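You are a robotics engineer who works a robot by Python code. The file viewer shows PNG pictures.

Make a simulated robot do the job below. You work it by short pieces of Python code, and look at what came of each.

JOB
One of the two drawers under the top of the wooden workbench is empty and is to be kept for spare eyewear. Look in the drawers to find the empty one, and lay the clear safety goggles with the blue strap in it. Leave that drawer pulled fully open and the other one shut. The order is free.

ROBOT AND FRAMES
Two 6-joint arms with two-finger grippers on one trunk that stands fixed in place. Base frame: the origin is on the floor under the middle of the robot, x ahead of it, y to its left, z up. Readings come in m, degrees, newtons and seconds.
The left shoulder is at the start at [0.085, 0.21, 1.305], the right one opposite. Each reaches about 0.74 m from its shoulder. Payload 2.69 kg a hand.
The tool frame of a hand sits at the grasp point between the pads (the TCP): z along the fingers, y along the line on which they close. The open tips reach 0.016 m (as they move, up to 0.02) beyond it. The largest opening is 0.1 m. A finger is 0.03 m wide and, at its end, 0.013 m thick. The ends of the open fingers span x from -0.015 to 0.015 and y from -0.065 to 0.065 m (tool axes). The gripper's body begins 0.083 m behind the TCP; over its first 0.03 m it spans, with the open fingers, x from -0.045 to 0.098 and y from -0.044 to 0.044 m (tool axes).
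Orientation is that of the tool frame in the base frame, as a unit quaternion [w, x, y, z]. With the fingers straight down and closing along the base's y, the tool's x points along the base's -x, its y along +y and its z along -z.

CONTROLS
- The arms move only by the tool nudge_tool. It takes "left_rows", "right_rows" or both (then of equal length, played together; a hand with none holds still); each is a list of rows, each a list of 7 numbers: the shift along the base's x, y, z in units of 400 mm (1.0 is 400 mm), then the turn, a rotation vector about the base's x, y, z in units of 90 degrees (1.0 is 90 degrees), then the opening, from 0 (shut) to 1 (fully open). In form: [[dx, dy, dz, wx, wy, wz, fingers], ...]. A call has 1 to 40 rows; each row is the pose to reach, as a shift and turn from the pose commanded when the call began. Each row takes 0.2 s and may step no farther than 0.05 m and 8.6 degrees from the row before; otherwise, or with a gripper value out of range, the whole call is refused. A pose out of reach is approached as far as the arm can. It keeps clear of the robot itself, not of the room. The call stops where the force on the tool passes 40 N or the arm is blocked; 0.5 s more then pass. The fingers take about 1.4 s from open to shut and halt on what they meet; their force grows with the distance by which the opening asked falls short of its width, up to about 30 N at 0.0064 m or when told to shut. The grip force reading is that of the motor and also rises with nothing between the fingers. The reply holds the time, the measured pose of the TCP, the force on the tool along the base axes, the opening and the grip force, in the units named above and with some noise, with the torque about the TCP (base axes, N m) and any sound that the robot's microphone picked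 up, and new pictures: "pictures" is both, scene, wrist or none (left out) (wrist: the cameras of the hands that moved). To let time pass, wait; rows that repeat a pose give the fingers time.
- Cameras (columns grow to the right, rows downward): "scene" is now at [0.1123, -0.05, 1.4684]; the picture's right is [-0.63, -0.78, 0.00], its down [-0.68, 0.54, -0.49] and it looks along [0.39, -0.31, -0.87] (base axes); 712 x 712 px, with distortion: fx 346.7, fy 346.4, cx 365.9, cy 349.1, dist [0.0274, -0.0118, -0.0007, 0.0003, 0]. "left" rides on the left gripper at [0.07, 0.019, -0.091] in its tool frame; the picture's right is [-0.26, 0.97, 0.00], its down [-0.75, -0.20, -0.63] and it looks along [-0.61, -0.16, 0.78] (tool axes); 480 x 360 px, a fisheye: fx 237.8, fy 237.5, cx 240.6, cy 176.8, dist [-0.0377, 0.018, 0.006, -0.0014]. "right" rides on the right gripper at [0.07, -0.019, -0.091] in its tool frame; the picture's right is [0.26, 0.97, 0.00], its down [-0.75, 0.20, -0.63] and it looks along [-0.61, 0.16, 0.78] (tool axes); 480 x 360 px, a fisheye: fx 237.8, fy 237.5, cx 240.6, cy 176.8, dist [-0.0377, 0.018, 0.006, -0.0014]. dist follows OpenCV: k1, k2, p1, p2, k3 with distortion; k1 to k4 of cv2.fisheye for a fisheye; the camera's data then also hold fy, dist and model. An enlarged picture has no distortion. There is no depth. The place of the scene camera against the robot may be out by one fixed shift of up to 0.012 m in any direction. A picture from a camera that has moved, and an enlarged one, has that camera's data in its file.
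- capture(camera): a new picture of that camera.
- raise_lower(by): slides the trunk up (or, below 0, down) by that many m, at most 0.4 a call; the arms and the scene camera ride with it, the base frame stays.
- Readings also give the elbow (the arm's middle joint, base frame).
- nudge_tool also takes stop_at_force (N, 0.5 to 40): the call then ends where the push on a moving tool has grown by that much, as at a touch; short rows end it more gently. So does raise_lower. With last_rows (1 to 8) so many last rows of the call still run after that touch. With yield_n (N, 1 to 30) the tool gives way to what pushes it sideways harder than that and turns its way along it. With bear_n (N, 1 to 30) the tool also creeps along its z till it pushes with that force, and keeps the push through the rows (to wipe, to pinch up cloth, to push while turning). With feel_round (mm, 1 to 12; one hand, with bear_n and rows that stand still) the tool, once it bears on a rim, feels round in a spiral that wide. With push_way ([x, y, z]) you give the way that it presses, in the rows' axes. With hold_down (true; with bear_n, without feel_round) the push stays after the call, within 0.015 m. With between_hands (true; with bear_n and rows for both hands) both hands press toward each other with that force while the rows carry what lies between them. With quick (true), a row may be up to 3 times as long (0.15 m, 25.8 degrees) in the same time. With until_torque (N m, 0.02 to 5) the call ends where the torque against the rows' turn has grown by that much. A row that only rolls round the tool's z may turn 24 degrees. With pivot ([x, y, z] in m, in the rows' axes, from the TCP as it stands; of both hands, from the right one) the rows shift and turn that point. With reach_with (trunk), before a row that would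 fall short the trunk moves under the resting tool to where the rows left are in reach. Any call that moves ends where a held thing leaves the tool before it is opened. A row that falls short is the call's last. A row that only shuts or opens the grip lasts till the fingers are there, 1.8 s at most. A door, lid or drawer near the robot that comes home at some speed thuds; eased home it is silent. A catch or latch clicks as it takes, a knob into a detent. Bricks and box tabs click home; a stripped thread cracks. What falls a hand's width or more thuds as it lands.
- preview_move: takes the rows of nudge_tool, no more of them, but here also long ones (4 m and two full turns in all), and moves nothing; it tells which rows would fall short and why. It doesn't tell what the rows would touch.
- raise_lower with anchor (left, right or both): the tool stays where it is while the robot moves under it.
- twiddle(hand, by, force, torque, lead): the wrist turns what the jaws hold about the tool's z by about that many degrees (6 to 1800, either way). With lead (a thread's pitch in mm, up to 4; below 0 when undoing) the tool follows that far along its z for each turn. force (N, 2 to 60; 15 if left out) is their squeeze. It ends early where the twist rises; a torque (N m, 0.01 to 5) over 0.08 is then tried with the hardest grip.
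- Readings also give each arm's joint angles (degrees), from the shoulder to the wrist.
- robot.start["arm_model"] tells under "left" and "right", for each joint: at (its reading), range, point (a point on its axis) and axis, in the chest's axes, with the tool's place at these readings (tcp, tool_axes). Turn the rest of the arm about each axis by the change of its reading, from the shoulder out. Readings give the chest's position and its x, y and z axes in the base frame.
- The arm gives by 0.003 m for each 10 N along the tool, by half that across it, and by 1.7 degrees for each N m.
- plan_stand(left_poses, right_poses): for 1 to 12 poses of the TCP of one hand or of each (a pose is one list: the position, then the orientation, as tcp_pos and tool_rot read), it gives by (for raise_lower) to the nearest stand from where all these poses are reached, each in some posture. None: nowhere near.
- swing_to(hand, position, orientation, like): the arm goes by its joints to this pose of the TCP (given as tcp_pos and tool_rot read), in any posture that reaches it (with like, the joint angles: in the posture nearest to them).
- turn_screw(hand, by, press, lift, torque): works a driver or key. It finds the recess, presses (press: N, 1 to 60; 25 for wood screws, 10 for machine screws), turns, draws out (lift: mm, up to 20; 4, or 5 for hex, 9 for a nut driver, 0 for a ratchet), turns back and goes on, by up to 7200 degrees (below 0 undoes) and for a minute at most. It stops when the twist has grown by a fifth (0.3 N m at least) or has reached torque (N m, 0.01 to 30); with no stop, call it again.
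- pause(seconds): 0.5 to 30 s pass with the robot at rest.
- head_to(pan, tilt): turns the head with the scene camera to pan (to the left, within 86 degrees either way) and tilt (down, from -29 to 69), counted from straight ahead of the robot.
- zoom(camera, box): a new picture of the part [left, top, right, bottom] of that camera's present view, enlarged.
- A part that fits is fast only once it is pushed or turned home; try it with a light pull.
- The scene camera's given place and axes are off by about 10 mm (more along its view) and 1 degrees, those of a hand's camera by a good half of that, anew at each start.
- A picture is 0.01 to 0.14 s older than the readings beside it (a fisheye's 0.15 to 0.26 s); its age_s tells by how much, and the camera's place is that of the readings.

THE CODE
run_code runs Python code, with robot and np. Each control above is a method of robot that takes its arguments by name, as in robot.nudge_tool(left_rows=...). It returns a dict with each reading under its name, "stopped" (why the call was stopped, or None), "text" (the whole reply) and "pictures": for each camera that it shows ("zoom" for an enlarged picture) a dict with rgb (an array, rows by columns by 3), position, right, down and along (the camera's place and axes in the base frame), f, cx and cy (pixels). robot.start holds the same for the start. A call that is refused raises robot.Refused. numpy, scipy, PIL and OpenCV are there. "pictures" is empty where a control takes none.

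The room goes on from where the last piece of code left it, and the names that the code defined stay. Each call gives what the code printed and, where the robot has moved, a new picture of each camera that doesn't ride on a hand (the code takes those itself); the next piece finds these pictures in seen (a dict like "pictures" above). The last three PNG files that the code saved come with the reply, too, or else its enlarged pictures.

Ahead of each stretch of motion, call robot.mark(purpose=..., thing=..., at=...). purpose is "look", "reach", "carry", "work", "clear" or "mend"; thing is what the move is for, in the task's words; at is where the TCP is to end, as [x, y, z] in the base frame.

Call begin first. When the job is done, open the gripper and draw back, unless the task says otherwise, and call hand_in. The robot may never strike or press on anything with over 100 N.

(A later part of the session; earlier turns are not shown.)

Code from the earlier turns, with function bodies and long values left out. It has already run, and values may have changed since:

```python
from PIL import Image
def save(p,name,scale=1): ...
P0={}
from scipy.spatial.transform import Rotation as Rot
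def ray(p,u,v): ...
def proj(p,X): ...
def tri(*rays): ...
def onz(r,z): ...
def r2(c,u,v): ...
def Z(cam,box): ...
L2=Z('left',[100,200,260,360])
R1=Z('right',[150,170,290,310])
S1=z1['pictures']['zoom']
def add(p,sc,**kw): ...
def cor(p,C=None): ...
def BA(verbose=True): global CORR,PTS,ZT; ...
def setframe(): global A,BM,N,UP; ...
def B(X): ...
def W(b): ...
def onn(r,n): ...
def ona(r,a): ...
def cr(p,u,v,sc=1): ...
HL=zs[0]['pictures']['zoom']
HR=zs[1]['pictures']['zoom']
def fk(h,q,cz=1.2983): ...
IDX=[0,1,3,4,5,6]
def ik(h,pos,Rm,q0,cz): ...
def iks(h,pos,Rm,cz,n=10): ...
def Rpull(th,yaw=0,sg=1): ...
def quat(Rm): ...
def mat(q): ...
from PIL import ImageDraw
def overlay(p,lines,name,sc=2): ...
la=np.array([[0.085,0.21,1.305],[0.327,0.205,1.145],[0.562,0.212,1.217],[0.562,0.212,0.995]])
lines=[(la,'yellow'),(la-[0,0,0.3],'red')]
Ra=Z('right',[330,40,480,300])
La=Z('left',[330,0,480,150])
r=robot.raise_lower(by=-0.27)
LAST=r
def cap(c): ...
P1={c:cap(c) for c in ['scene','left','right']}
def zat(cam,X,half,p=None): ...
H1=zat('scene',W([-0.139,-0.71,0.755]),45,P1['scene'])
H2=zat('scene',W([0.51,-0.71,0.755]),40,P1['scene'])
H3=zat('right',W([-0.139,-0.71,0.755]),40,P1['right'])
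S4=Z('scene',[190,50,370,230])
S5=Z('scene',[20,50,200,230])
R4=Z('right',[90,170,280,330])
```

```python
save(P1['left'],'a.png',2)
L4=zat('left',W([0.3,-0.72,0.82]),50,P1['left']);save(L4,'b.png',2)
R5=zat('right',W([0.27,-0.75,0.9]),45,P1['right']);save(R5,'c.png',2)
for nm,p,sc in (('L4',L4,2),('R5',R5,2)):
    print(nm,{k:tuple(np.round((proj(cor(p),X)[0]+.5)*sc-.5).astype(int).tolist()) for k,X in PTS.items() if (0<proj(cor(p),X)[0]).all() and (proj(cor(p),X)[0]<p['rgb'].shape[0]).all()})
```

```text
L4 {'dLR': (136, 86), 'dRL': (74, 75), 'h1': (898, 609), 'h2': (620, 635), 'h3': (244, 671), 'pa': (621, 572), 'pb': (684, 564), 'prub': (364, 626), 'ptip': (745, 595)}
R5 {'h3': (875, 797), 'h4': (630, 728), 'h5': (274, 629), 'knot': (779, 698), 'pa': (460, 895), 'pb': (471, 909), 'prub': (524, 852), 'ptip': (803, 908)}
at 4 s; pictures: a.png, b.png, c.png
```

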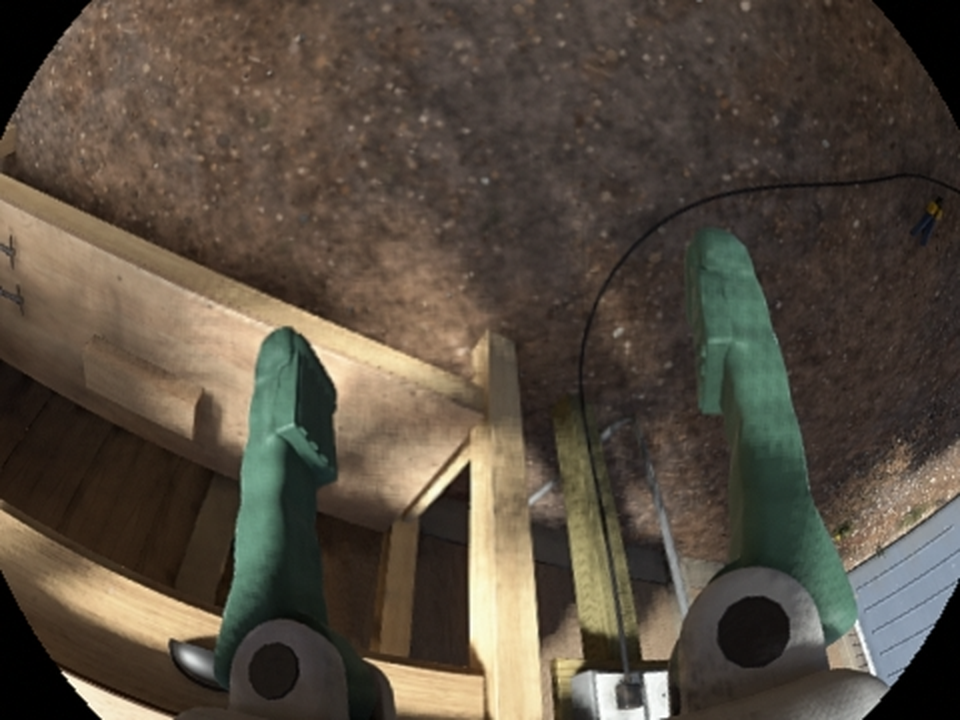

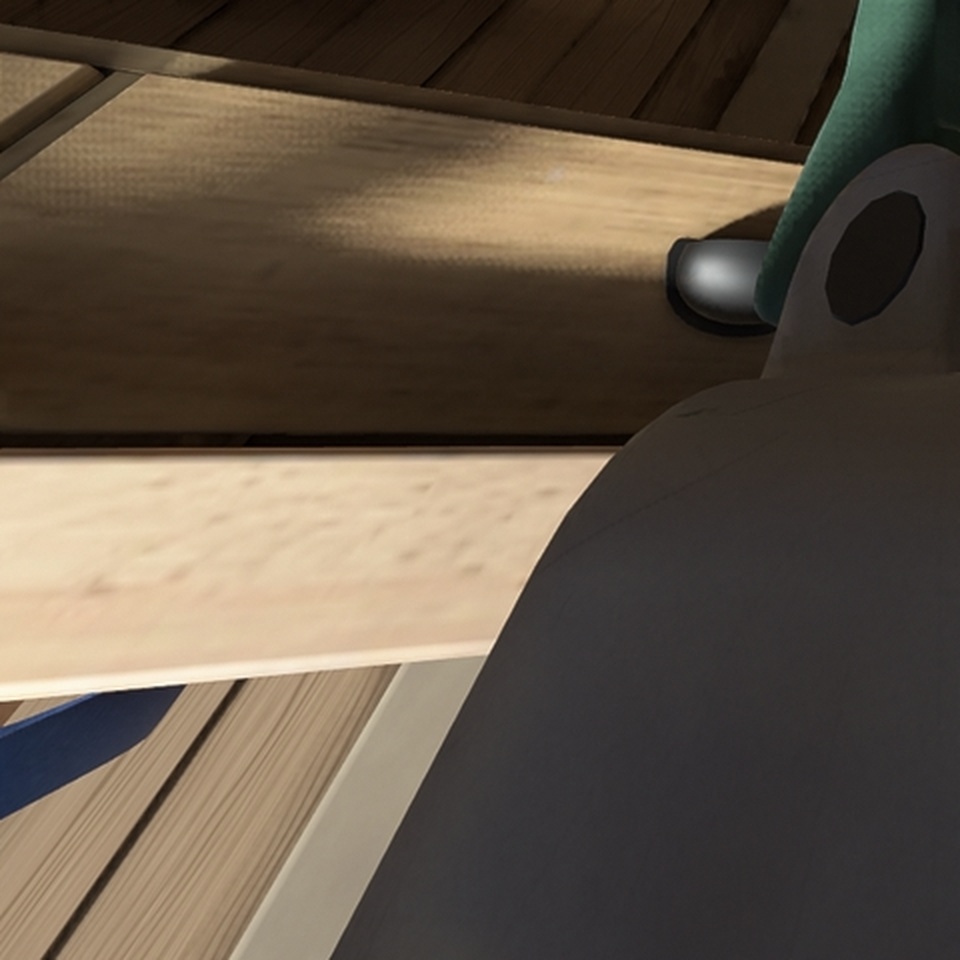

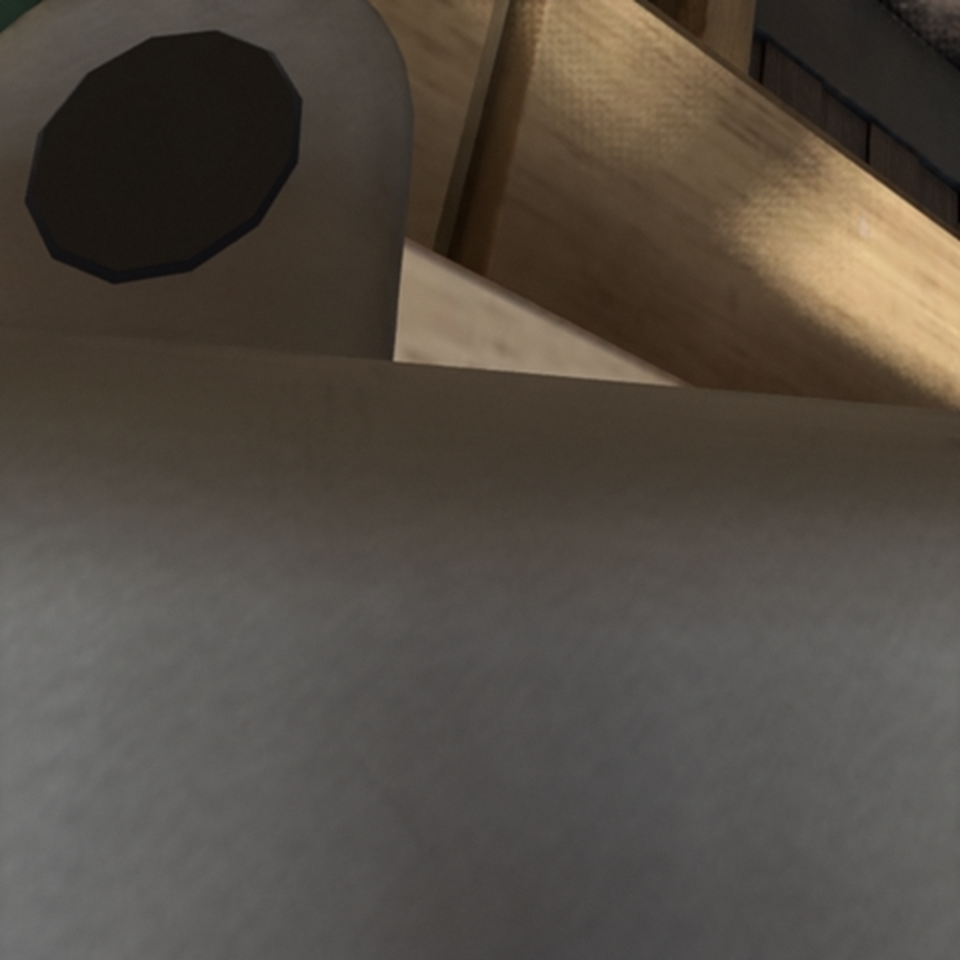

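```python
add(S4,1,h3=(79,341),h4=(341,355),h5=(610.5,369.5),knot=(329,423),pa=(49.5,77),prub=(163,183),dLR=(560,685),dRL=(594,688),spot=(214,632))
add(S5,1,h1=(239,312.5),h2=(490,326),pb=(670,50),ptip=(497,160),dLL=(148,611))
add(L2,2,dLL=(836,203))
add(R4,2,dLR=(555,421),dRL=(531,402),foot=(916,196))
add(L4,2,dLR=(144,75),dRL=(84,65),spot=(554,176),eLR=(684,239))
add(R5,2,spot=(864,226))
add(H2,1,eLR=(605,376),eLL=(184,346));add(HL,1,eLR=(584,370),eLL=(158,338))
add(H3,2,eRR=(250,314),eRL=(787,660));add(HR,1,eRL=(126,382),eRR=(594,417))
add(S1,1,g1=(368,313),g2=(379,337),g3=(432,152),g4=(522,253));add(S4,1,g1=(226,311),g2=(247,361),g3=(339,130),g4=(478,284));add(R1,2,g1=(568,521),g2=(566,474),g4=(252,416))
BA();setframe();print(np.degrees(np.arctan2(A[1],A[0])))
for k in ['h1','h5','h9','knot','pe','dLL','dLR','dRL','dRR','spot','eLL','eLR','eRL','eRR','g1','g2','g3','g4']: print(k,B(PTS[k]))
```

```text
scene [-0.0015 -0.0048 -0.0141] [ 1.48   -0.3529  0.22  ]
left [-0.0011 -0.0023  0.0076] [-0.0981 -0.0386  0.3229]
right [ 0.0015  0.002  -0.0065] [ 0.4239  0.467  -0.1954]
top 0.8773892162220266 cost 18.053767865968368
bT [ 0.5444 -0.7947  0.2596] [0.5, 0.1, 0.3]
cap [ 0.8488 -0.8882  1.0347] [0.3, 0.2]
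dLL [1.0927 0.0694 0.7021] [0.5, 0.3]
dLR [ 0.6475 -0.3754  0.7038] [0.7, 1.6, 1.0, 1.0, 0.4, 1.2]
dRL [ 0.6323 -0.3898  0.7037] [0.3, 0.3, 1.6, 0.3, 0.5, 1.4]
dRR [ 0.1918 -0.8283  0.7084] [0.4, 0.2]
eLL [ 0.896  -0.1138  0.7533] [0.1, 0.2]
eLR [ 0.8355 -0.1883  0.7439] [0.1, 0.4, 0.6]
eRL [ 0.4464 -0.5755  0.745 ] [0.2, 0.6]
eRR [ 0.3726 -0.6478  0.7463] [0.1, 0.2]
foot [ 1.0907  0.0848 -0.002 ] [0.8, 0.2, 0.5, 0.6]
g1 [ 0.6783 -0.2613  0.9232] [0.5, 0.2, 0.2]
g2 [ 0.6758 -0.2632  0.904 ] [0.9, 0.3, 0.4]
g3 [ 0.7801 -0.3754  0.9245] [0.2, 0.2]
g4 [ 0.6998 -0.39    0.8842] [0.6, 0.7, 0.4]
glue [ 0.7712 -0.953   1.0519] [0.5, 0.3]
h1 [ 0.9582 -0.0608  0.8773] [0.3, 0.3, 0.1, 0.2]
h10 [ 0.1925 -0.8275  0.8774] [0.0]
h2 [ 0.8725 -0.1465  0.8774] [0.2, 0.0, 0.2]
h3 [ 0.7881 -0.2318  0.8774] [0.4, 0.2, 0.1]
h4 [ 0.7021 -0.3167  0.8774] [0.2, 0.1, 0.3]
h5 [ 0.6175 -0.4022  0.8774] [0.2, 0.4, 0.2, 0.2]
h6 [ 0.5322 -0.487   0.8774] [0.0]
h9 [ 0.2773 -0.7426  0.8774] [0.1, 0.1]
knot [ 0.6621 -0.2861  0.8766] [0.4, 0.6, 0.3, 0.1]
pa [ 1.0455 -0.3387  0.8774] [0.1, 0.0, 0.1]
pb [ 1.0915 -0.3317  0.8774] [0.2, 0.1, 0.2]
pe [ 0.3614 -0.5866  0.8767] [0.1, 0.1]
prub [ 0.8891 -0.3266  0.8808] [0.5, 0.7, 0.4, 0.5]
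ptip [ 1.0143 -0.2059  0.8817] [0.3, 0.1, 0.2]
rT [ 0.4501 -0.7169  0.2563] [0.3, 0.7, 0.4]
red [ 0.9124 -0.7966  0.9536] [0.5, 0.2, 0.2]
spot [ 0.7787 -0.2435  0.7227] [1.0, 0.4, 0.2]
sw [1.1541 0.0001 0.9921] [0.3, 0.2]
vt [0.9345 0.0909 0.922 ] [0.8, 0.4]
45.03926951075757
h1 [ 0.6341 -0.721   0.8773]
h5 [ 0.1518 -0.7211  0.8774]
h9 [-0.3295 -0.721   0.8774]
knot [ 0.2654 -0.6707  0.8766]
pe [-0.1597 -0.6702  0.8767]
dLL [ 0.8212 -0.7241  0.7021]
dLR [ 0.192  -0.7234  0.7038]
dRL [ 0.171  -0.7229  0.7037]
dRR [-0.4506 -0.721   0.7084]
spot [ 0.378  -0.723   0.7227]
eLL [ 0.5526 -0.7144  0.7533]
eLR [ 0.4571 -0.7243  0.7439]
eRL [-0.0918 -0.7226  0.745 ]
eRR [-0.1951 -0.7215  0.7463]
g1 [ 0.2944 -0.6646  0.9232]
g2 [ 0.2913 -0.6642  0.904 ]
g3 [ 0.2856 -0.8173  0.9245]
g4 [ 0.2186 -0.7707  0.8842]
at 4 s; pictures: none, as the robot has not moved
```

```python
def cup_lines(ac,nf,zr,ra=0.046,rn=0.026,rz=0.032):
    t=np.linspace(0,np.pi,19);t2=np.linspace(0,np.pi/2,10);L=[]
    for ph in np.radians([0,30,60,90]):
        L.append((W(np.c_[ac+ra*np.cos(t),nf+rn*np.sin(t)*np.cos(ph),zr+rz*np.sin(t)*np.sin(ph)]),'yellow'))
    L.append((W(np.c_[ac+0*t2,nf+rn*np.cos(t2),zr+rz*np.sin(t2)]),'red'));return L
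overlay(H3,cup_lines(-0.1434,-0.7222,0.7455),'a.png');overlay(H2,cup_lines(0.509,-0.7243,0.7439),'b.png',1)
cz=LAST['chest position'][2];q0=np.array(LAST['right_joint angles'])
TH=22
Rg=Rpull(TH,0,1);pre=W([-0.143,-0.712,0.755])-0.085*Rg[:,2]
q1,e=ik('right',pre,Rg,[-15,35,0,70,-110,-60,-115],cz);print(q1,e,B(pre))
for s in np.linspace(0,1,11):
    p,R,pts=fk('right',q0+(q1-q0)*s,cz);print(round(s,1),'tip',B(p+0.02*R[:,2]),'wrist',B(pts[5]),'elbow',B(pts[3]),'z',B(R[:,2]))
```

```text
[ -13.4526   32.8182    0.       59.386  -116.3747  -62.3305 -108.1963] 3.13028930939002e-14 [-0.143  -0.6332  0.7232]
0.0 tip [-0.0459 -0.4476  0.8343] wrist [-0.046  -0.4473  1.0593] elbow [-0.2817 -0.4216  1.0661] z [ 0.     -0.0009 -1.    ]
0.1 tip [ 0.0129 -0.4869  0.8206] wrist [-0.0533 -0.4743  1.0353] elbow [-0.2847 -0.4221  1.0332] z [ 0.2944 -0.0558 -0.9541]
0.2 tip [ 0.0559 -0.5349  0.8181] wrist [-0.0627 -0.498   1.0057] elbow [-0.2863 -0.419   1.0002] z [ 0.5271 -0.1641 -0.8338]
0.3 tip [ 0.0781 -0.5877  0.8205] wrist [-0.0738 -0.5171  0.9708] elbow [-0.2864 -0.4121  0.9677] z [ 0.6747 -0.3136 -0.6682]
0.4 tip [ 0.0782 -0.6394  0.822 ] wrist [-0.0859 -0.5306  0.9309] elbow [-0.2849 -0.4017  0.9361] z [ 0.7292 -0.4835 -0.4842]
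0.5 tip [ 0.0584 -0.6835  0.8187] wrist [-0.0984 -0.5372  0.8868] elbow [-0.2818 -0.3879  0.9059] z [ 0.6971 -0.6501 -0.3025]
0.6 tip [ 0.0234 -0.7142  0.809 ] wrist [-0.1107 -0.5361  0.8394] elbow [-0.277  -0.371   0.8775] z [ 0.5961 -0.7914 -0.1353]
0.7 tip [-0.0207 -0.7272  0.7932] wrist [-0.1221 -0.5264  0.7902] elbow [-0.2705 -0.3514  0.8512] z [ 0.451  -0.8924  0.0134]
0.8 tip [-0.0669 -0.7206  0.7732] wrist [-0.1317 -0.5077  0.7405] elbow [-0.2622 -0.3293  0.8275] z [ 0.2882 -0.9465  0.1452]
0.9 tip [-0.1093 -0.6948  0.7514] wrist [-0.1389 -0.4798  0.692 ] elbow [-0.2522 -0.3051  0.8065] z [ 0.1318 -0.9554  0.2643]
1.0 tip [-0.143  -0.6517  0.7307] wrist [-0.1429 -0.4431  0.6464] elbow [-0.2404 -0.2794  0.7887] z [ 0.     -0.9272  0.3746]
at 4 s; pictures: a.png, b.png
```

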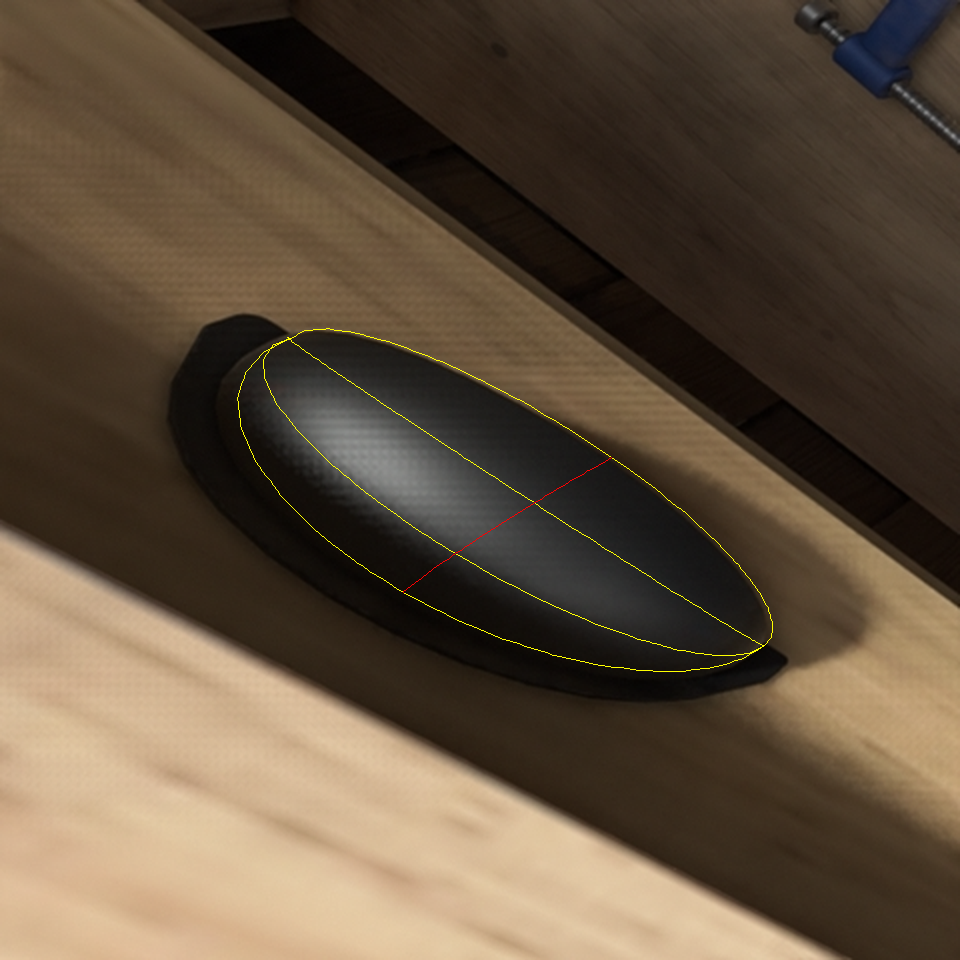

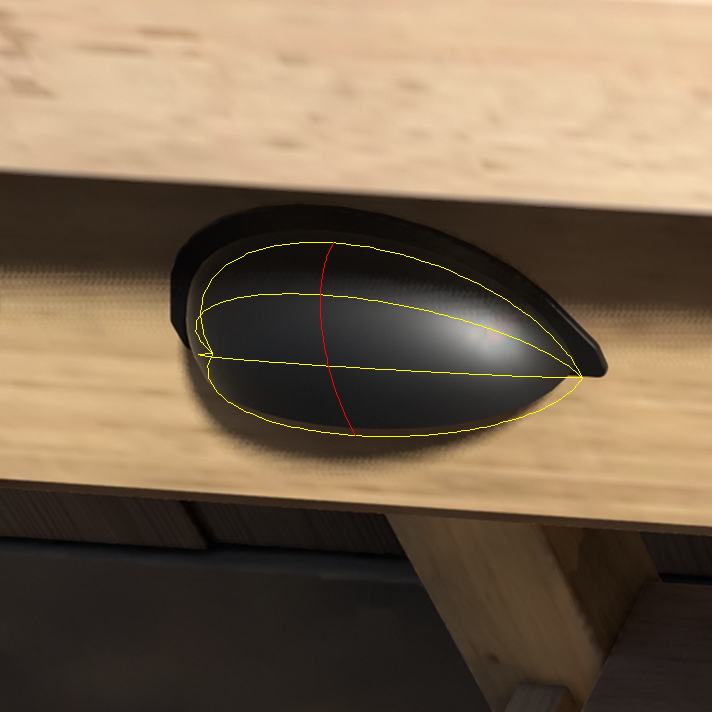

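```python
from scipy.optimize import minimize
def bez(q0,qc,q1,s): return (1-s)**2*q0+2*s*(1-s)*qc+s*s*q1
def plan_joint(q0,q1,cz,wj=0.02,pen=None):
    ss=np.linspace(0,1,13)
    def cost(x):
        qc=(q0+q1)/2;qc[IDX]+=x*30
        Q=np.array([bez(q0,qc,q1,s) for s in ss]);F=[fk('right',q,cz) for q in Q]
        P=np.array([f[0] for f in F]);c=np.sum(np.diff(P,axis=0)**2)
        c+=0.01*sum(Rot.from_matrix(F[i+1][1]@F[i][1].T).magnitude()**2 for i in range(12))
        c+=wj*np.sum((np.radians(np.diff(Q,axis=0))*np.array([1,1,0,1,.5,.5,.5]))**2)
        if pen: c+=sum(pen(f) for f in F)
        return c*100
    s=minimize(cost,np.zeros(6),method='BFGS');qc=(q0+q1)/2;qc[IDX]+=s.x*30;return qc
qc=plan_joint(q0,q1,cz,wj=0.006);print(qc)
for s in np.linspace(0,1,11):
    q=bez(q0,qc,q1,s);p,R,pts=fk('right',q,cz);print(round(s,1),np.round(q),'tip',B(p+0.02*R[:,2]),'wrist',B(pts[5]),'elbow',pts[3])
CMD=[np.array(LAST['right_tcp_pos']),mat(LAST['right_tool_rot'])]
def torows(poses):
    return [[*map(float,(p-CMD[0])/0.4),*map(float,np.degrees(Rot.from_matrix(R@CMD[1].T).as_rotvec())/90),float(np.clip(g,0,1))] for p,R,g in poses]
def steps(poses):
    L=[(CMD[0],CMD[1],0)]+list(poses)
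    return max(np.linalg.norm(L[i+1][0]-L[i][0]) for i in range(len(poses))),max(np.degrees(Rot.from_matrix(L[i+1][1]@L[i][1].T).magnitude()) for i in range(len(poses)))
def ease(n,k=0.5):
    t=np.arange(1,n+1)/n;return (1-k)*t+k*(3*t*t-2*t**3)
poses=[(*fk('right',bez(q0,qc,q1,s),cz)[:2],1-0.38*s) for s in ease(22)]
print(steps(poses));print(robot.preview_move(right_rows=torows(poses))['text'])
```

```text
[ -54.6669   83.9057    0.      111.7983 -141.5459    7.9067 -119.2959]
0.0 [   2.   97.    0.  121.  -83.   88. -148.] tip [-0.0459 -0.4476  0.8343] wrist [-0.046  -0.4473  1.0593] elbow [ 0.0993 -0.4972  1.0661]
0.1 [  -9.   94.    0.  119.  -94.   72. -143.] tip [-0.0359 -0.4818  0.7832] wrist [-0.065  -0.4577  1.005 ] elbow [ 0.0845 -0.4999  1.0471]
0.2 [ -17.   90.    0.  116. -103.   56. -137.] tip [-0.0313 -0.5129  0.7454] wrist [-0.0897 -0.4632  0.957 ] elbow [ 0.0664 -0.5008  1.0276]
0.3 [ -23.   86.    0.  112. -111.   41. -133.] tip [-0.0308 -0.5414  0.7212] wrist [-0.1172 -0.4655  0.9145] elbow [ 0.0461 -0.4993  1.0074]
0.4 [ -28.   81.    0.  107. -116.   25. -128.] tip [-0.0345 -0.5684  0.7096] wrist [-0.1452 -0.4655  0.8763] elbow [ 0.0252 -0.4946  0.9857]
0.5 [ -30.   74.    0.  101. -121.   10. -124.] tip [-0.0431 -0.5941  0.709 ] wrist [-0.1712 -0.4639  0.8404] elbow [ 0.0056 -0.4864  0.9613]
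0.6 [ -31.   68.    0.   94. -123.   -5. -120.] tip [-0.0575 -0.618   0.7166] wrist [-0.1923 -0.4611  0.805 ] elbow [-0.0101 -0.4739  0.9332]
0.7 [ -29.   60.    0.   87. -124.  -19. -116.] tip [-0.0778 -0.6386  0.7286] wrist [-0.205  -0.4573  0.7681] elbow [-0.019  -0.4567  0.9007]
0.8 [ -26.   52.    0.   79. -123.  -34. -113.] tip [-0.1027 -0.6532  0.7393] wrist [-0.2047 -0.4529  0.7286] elbow [-0.0177 -0.4339  0.8639]
0.9 [ -21.   43.    0.   69. -121.  -48. -111.] tip [-0.1275 -0.6585  0.7419] wrist [-0.1859 -0.4483  0.6869] elbow [-0.003  -0.4046  0.8251]
1.0 [ -13.   33.    0.   59. -116.  -62. -108.] tip [-0.143  -0.6517  0.7307] wrist [-0.1429 -0.4431  0.6464] elbow [ 0.0278 -0.3675  0.7887]
(np.float64(0.021622276607267114), np.float64(9.124145456524204))
every row is in reach
at 4 s; pictures: scene
```

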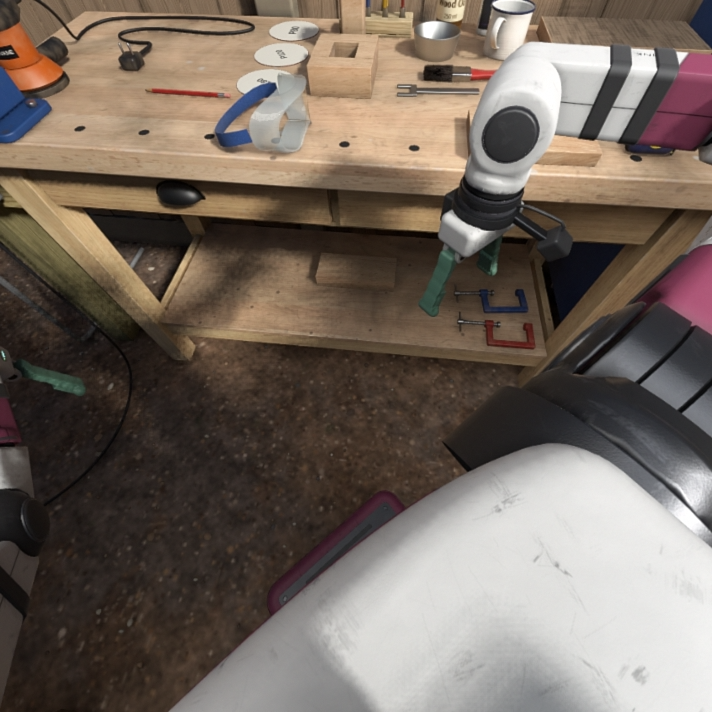

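```python
tp=np.array(LAST['right_tcp_pos']);tR=mat(LAST['right_tool_rot'])
F1=Z('scene',[410,225,510,325]);F2=Z('right',[290,150,380,240]);F3=Z('right',[85,105,185,205])
def fl(sg):
    return [(tp+np.array([[-.015,.05*sg,.016],[.015,.05*sg,.016],[.015,.05*sg,-.02],[-.015,.05*sg,-.02],[-.015,.05*sg,.016]])@tR.T,'yellow'),(tp+np.array([[-.015,.05*sg,0],[.015,.05*sg,0]])@tR.T,'red')]
overlay(F1,fl(1)+fl(-1),'a.png',1.4);overlay(F2,fl(1),'b.png');overlay(F3,fl(-1),'c.png')
```

```text
at 4 s; pictures: a.png, b.png, c.png
```

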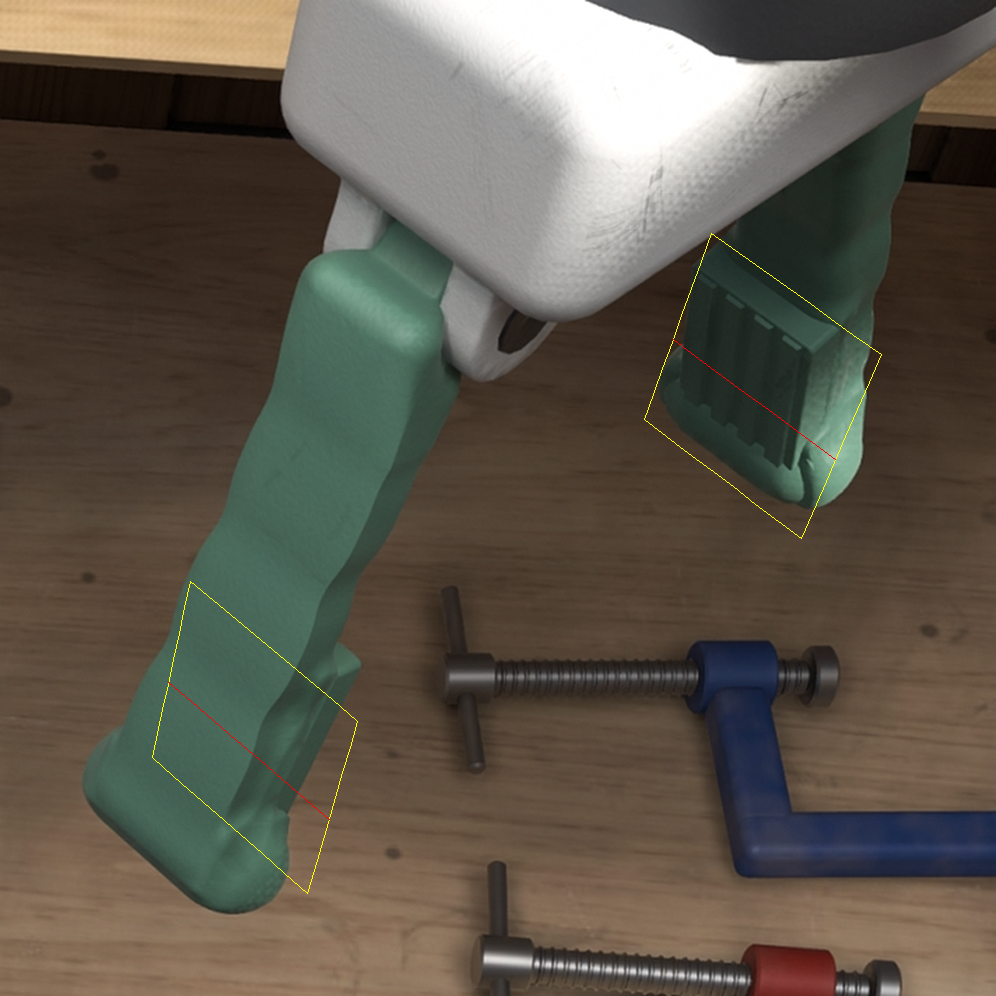

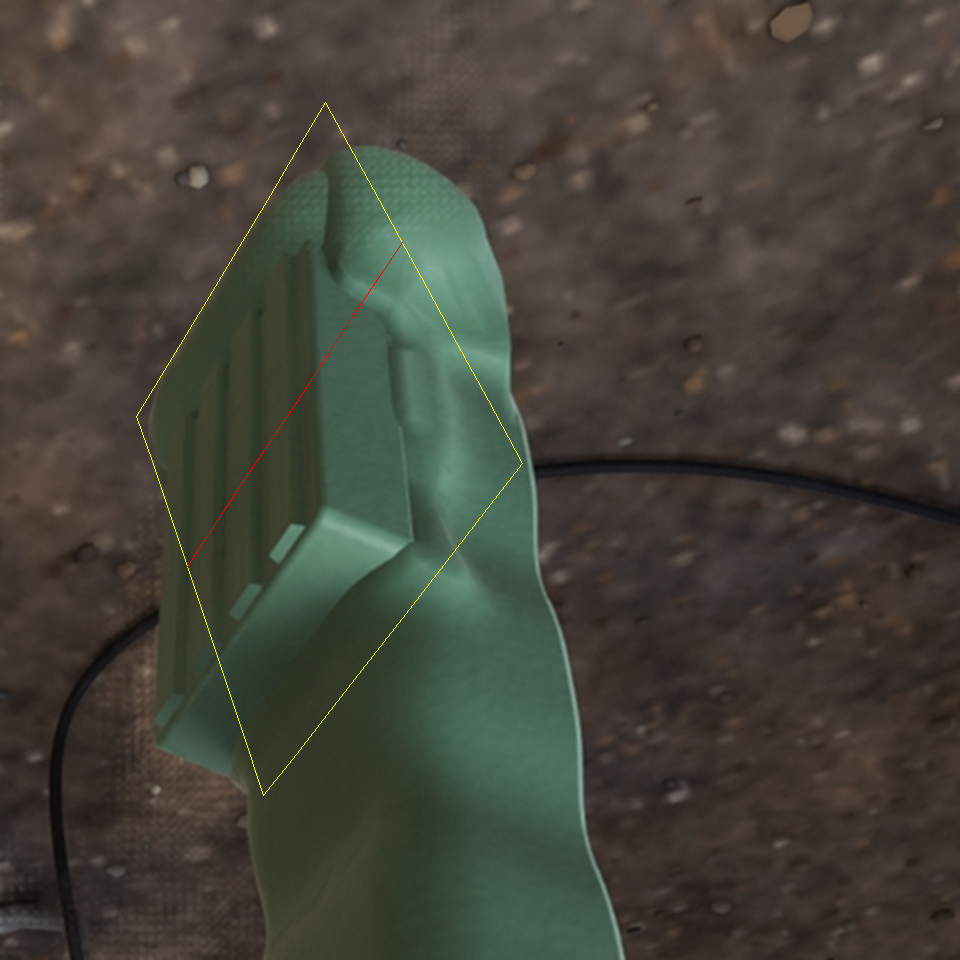

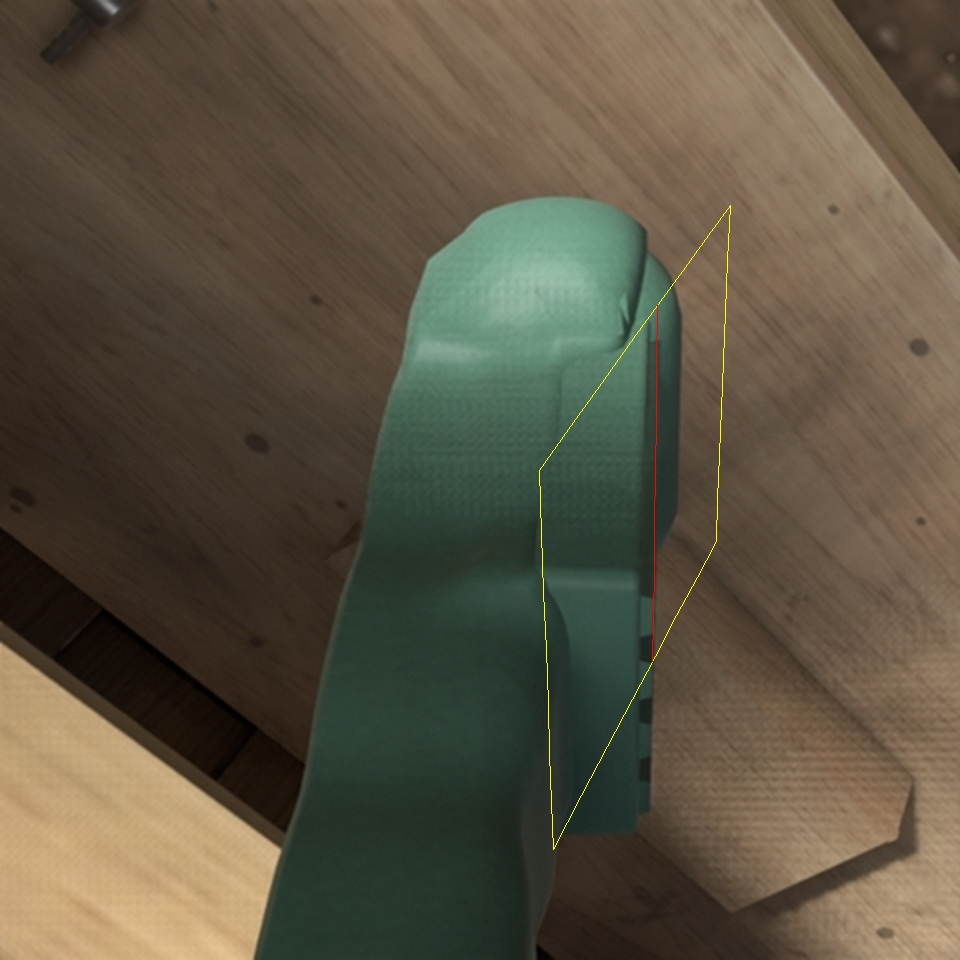

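```python
TH=28
Rg=Rpull(TH,0,1);G=W([-0.143,-0.7222+0.024,0.7455+0.012]);pre=G-0.075*Rg[:,2]
q1,e=ik('right',pre,Rg,[-15,35,0,70,-110,-60,-115],cz);print(q1,e,B(pre))
q=q1
for d in (0,0.1,0.2,0.3,0.35,0.4,0.45):
    q,e=ik('right',G+N*d,Rg,q,cz);print(d,np.round(q),round(e,4))
qc=plan_joint(q0,q1,cz,wj=0.006)
poses=[(*fk('right',bez(q0,qc,q1,s),cz)[:2],1-0.6*s) for s in ease(26,0.4)]
print(steps(poses),min(B(p+0.02*R[:,2])[1] for p,R,g in poses))
pv=robot.preview_move(right_rows=torows(poses+[(G+N*d,Rg,0.4) for d in (0,0.1,0.2,0.3,0.35,0.4)]))['text'];print(pv)
def show(r):
    print('stopped:',r['stopped']);print('t',r['time'],'tcpB',B(r['right_tcp_pos']),'forceB',B(r['right_force']),'torqueB',B(r['right_wrist_torque']),'w',r['right_gripper_width'],'grip',r['right_grasp_force'],'q',r['right_joint angles'],'chest',r['chest position'])
    for l in r['text'].split('\n'):
        if not l.startswith(('left_','right_','time','trunk travel','chest','head')): print('  >',l)
def go(poses,**kw):
    global LAST
    r=robot.nudge_tool(right_rows=torows(poses),**kw);LAST=r
    if r['stopped'] or 'yield_n' in kw or np.linalg.norm(np.array(r['right_tcp_pos'])-poses[-1][0])>0.006:
        CMD[:]=[np.array(r['right_tcp_pos']),mat(r['right_tool_rot'])]
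    else: CMD[:]=[poses[-1][0],poses[-1][1]]
    show(r);return r
if 'every row is in reach' in pv and steps(poses)[1]<8.6:
    robot.mark(purpose='reach',thing='pull of the right drawer',at=[float(x) for x in G])
    go(poses)
    P2={c:cap(c) for c in ['scene','right']}
    save(P2['right'],'a.png',2)
    H4=Z('right',[140,70,340,270]);overlay(H4,cup_lines(-0.1434,-0.7222,0.7455,rn=.025,rz=.035),'b.png')
    H5=zat('scene',G-0.04*Rg[:,2],60,P2['scene']);overlay(H5,cup_lines(-0.1434,-0.7222,0.7455,rn=.025,rz=.035),'c.png',1)
```

```text
[  -9.3197   32.0047    0.       50.0955 -121.5098  -70.3315 -102.2109] 4.3046892682228225e-09 [-0.143  -0.632   0.7223]
0 [  -2.   39.    0.   44. -119.  -64. -100.] 0.0
0.1 [ -19.   32.    0.   70. -116.  -67. -113.] 0.0
0.2 [ -33.   23.    0.   85. -123.  -70. -116.] 0.0
0.3 [ -46.   11.    0.   92. -136.  -74. -112.] 0.0
0.35 [ -52.    5.    0.   94. -144.  -77. -108.] 0.0
0.4 [ -59.   -2.    0.   93. -151.  -82. -102.] 0.0
0.45 [ -64.   -7.    0.   90. -157.  -88.  -97.] 0.0
(np.float64(0.019647049048593414), np.float64(7.406343699634963)) -0.6551189738717452
every row is in reach
stopped: None
t 9.3 tcpB [-0.1411 -0.6335  0.7224] forceB [-0.3535  0.071  -0.1   ] torqueB [-0.     -0.0141 -0.01  ] w 0.0394 grip 0.0 q [-8.8, 32.1, 0.0, 49.3, -121.9, -70.7, -101.7] chest [-0.0009, -0.0, 1.0292]
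  > right joints allow a turn about the tool's z of: [270.0, -70.0]
at 9 s; pictures: scene, a.png, b.png, c.png
```

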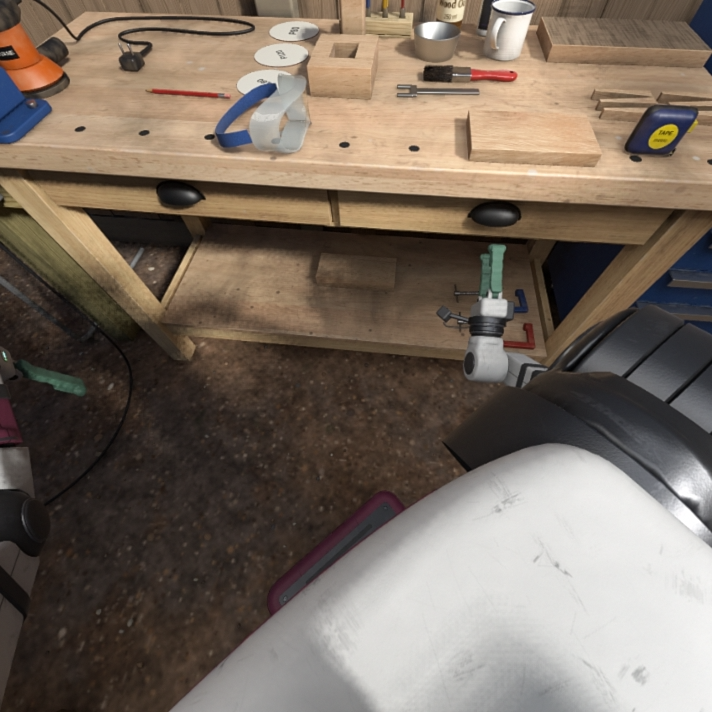

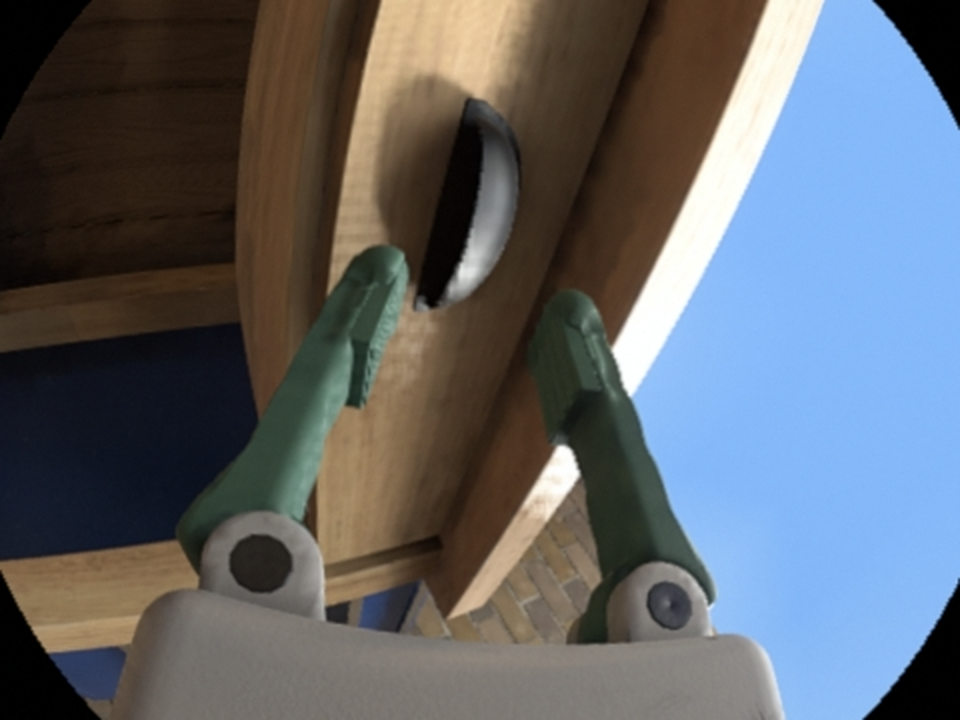

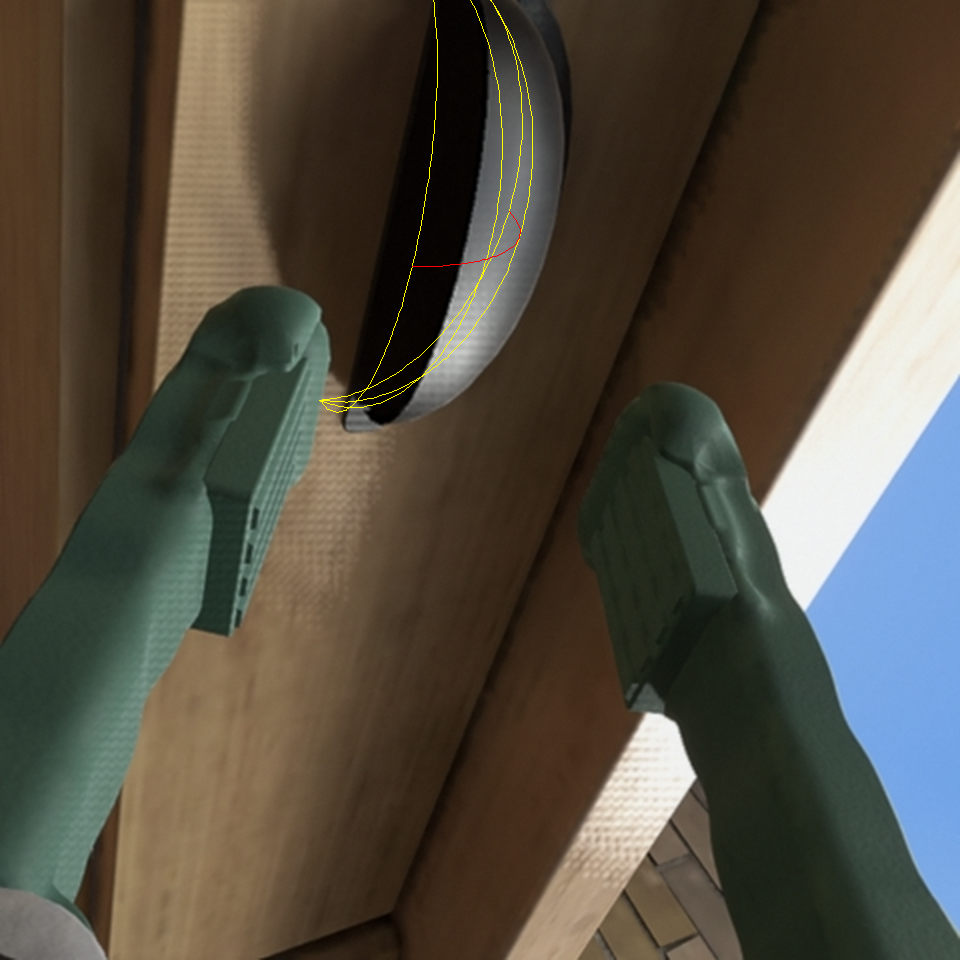

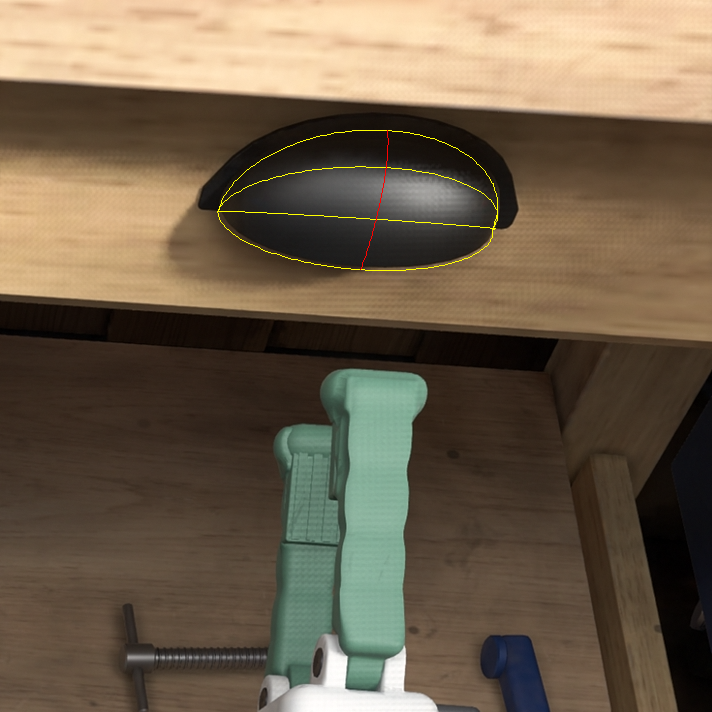

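```python
H6=Z('right',[170,35,300,165]);save(H6,'a.png',2)
H7=Z('right',[90,200,370,360]);save(H7,'b.png',2)
H8=zat('scene',CMD[0]-0.04*Rg[:,2],45,P2['scene']);save(H8,'c.png',1.4)
print(H6['rgb'].shape,H7['rgb'].shape)
```

```text
(480, 480, 3) (480, 480, 3)
at 9 s; pictures: a.png, b.png, c.png
```

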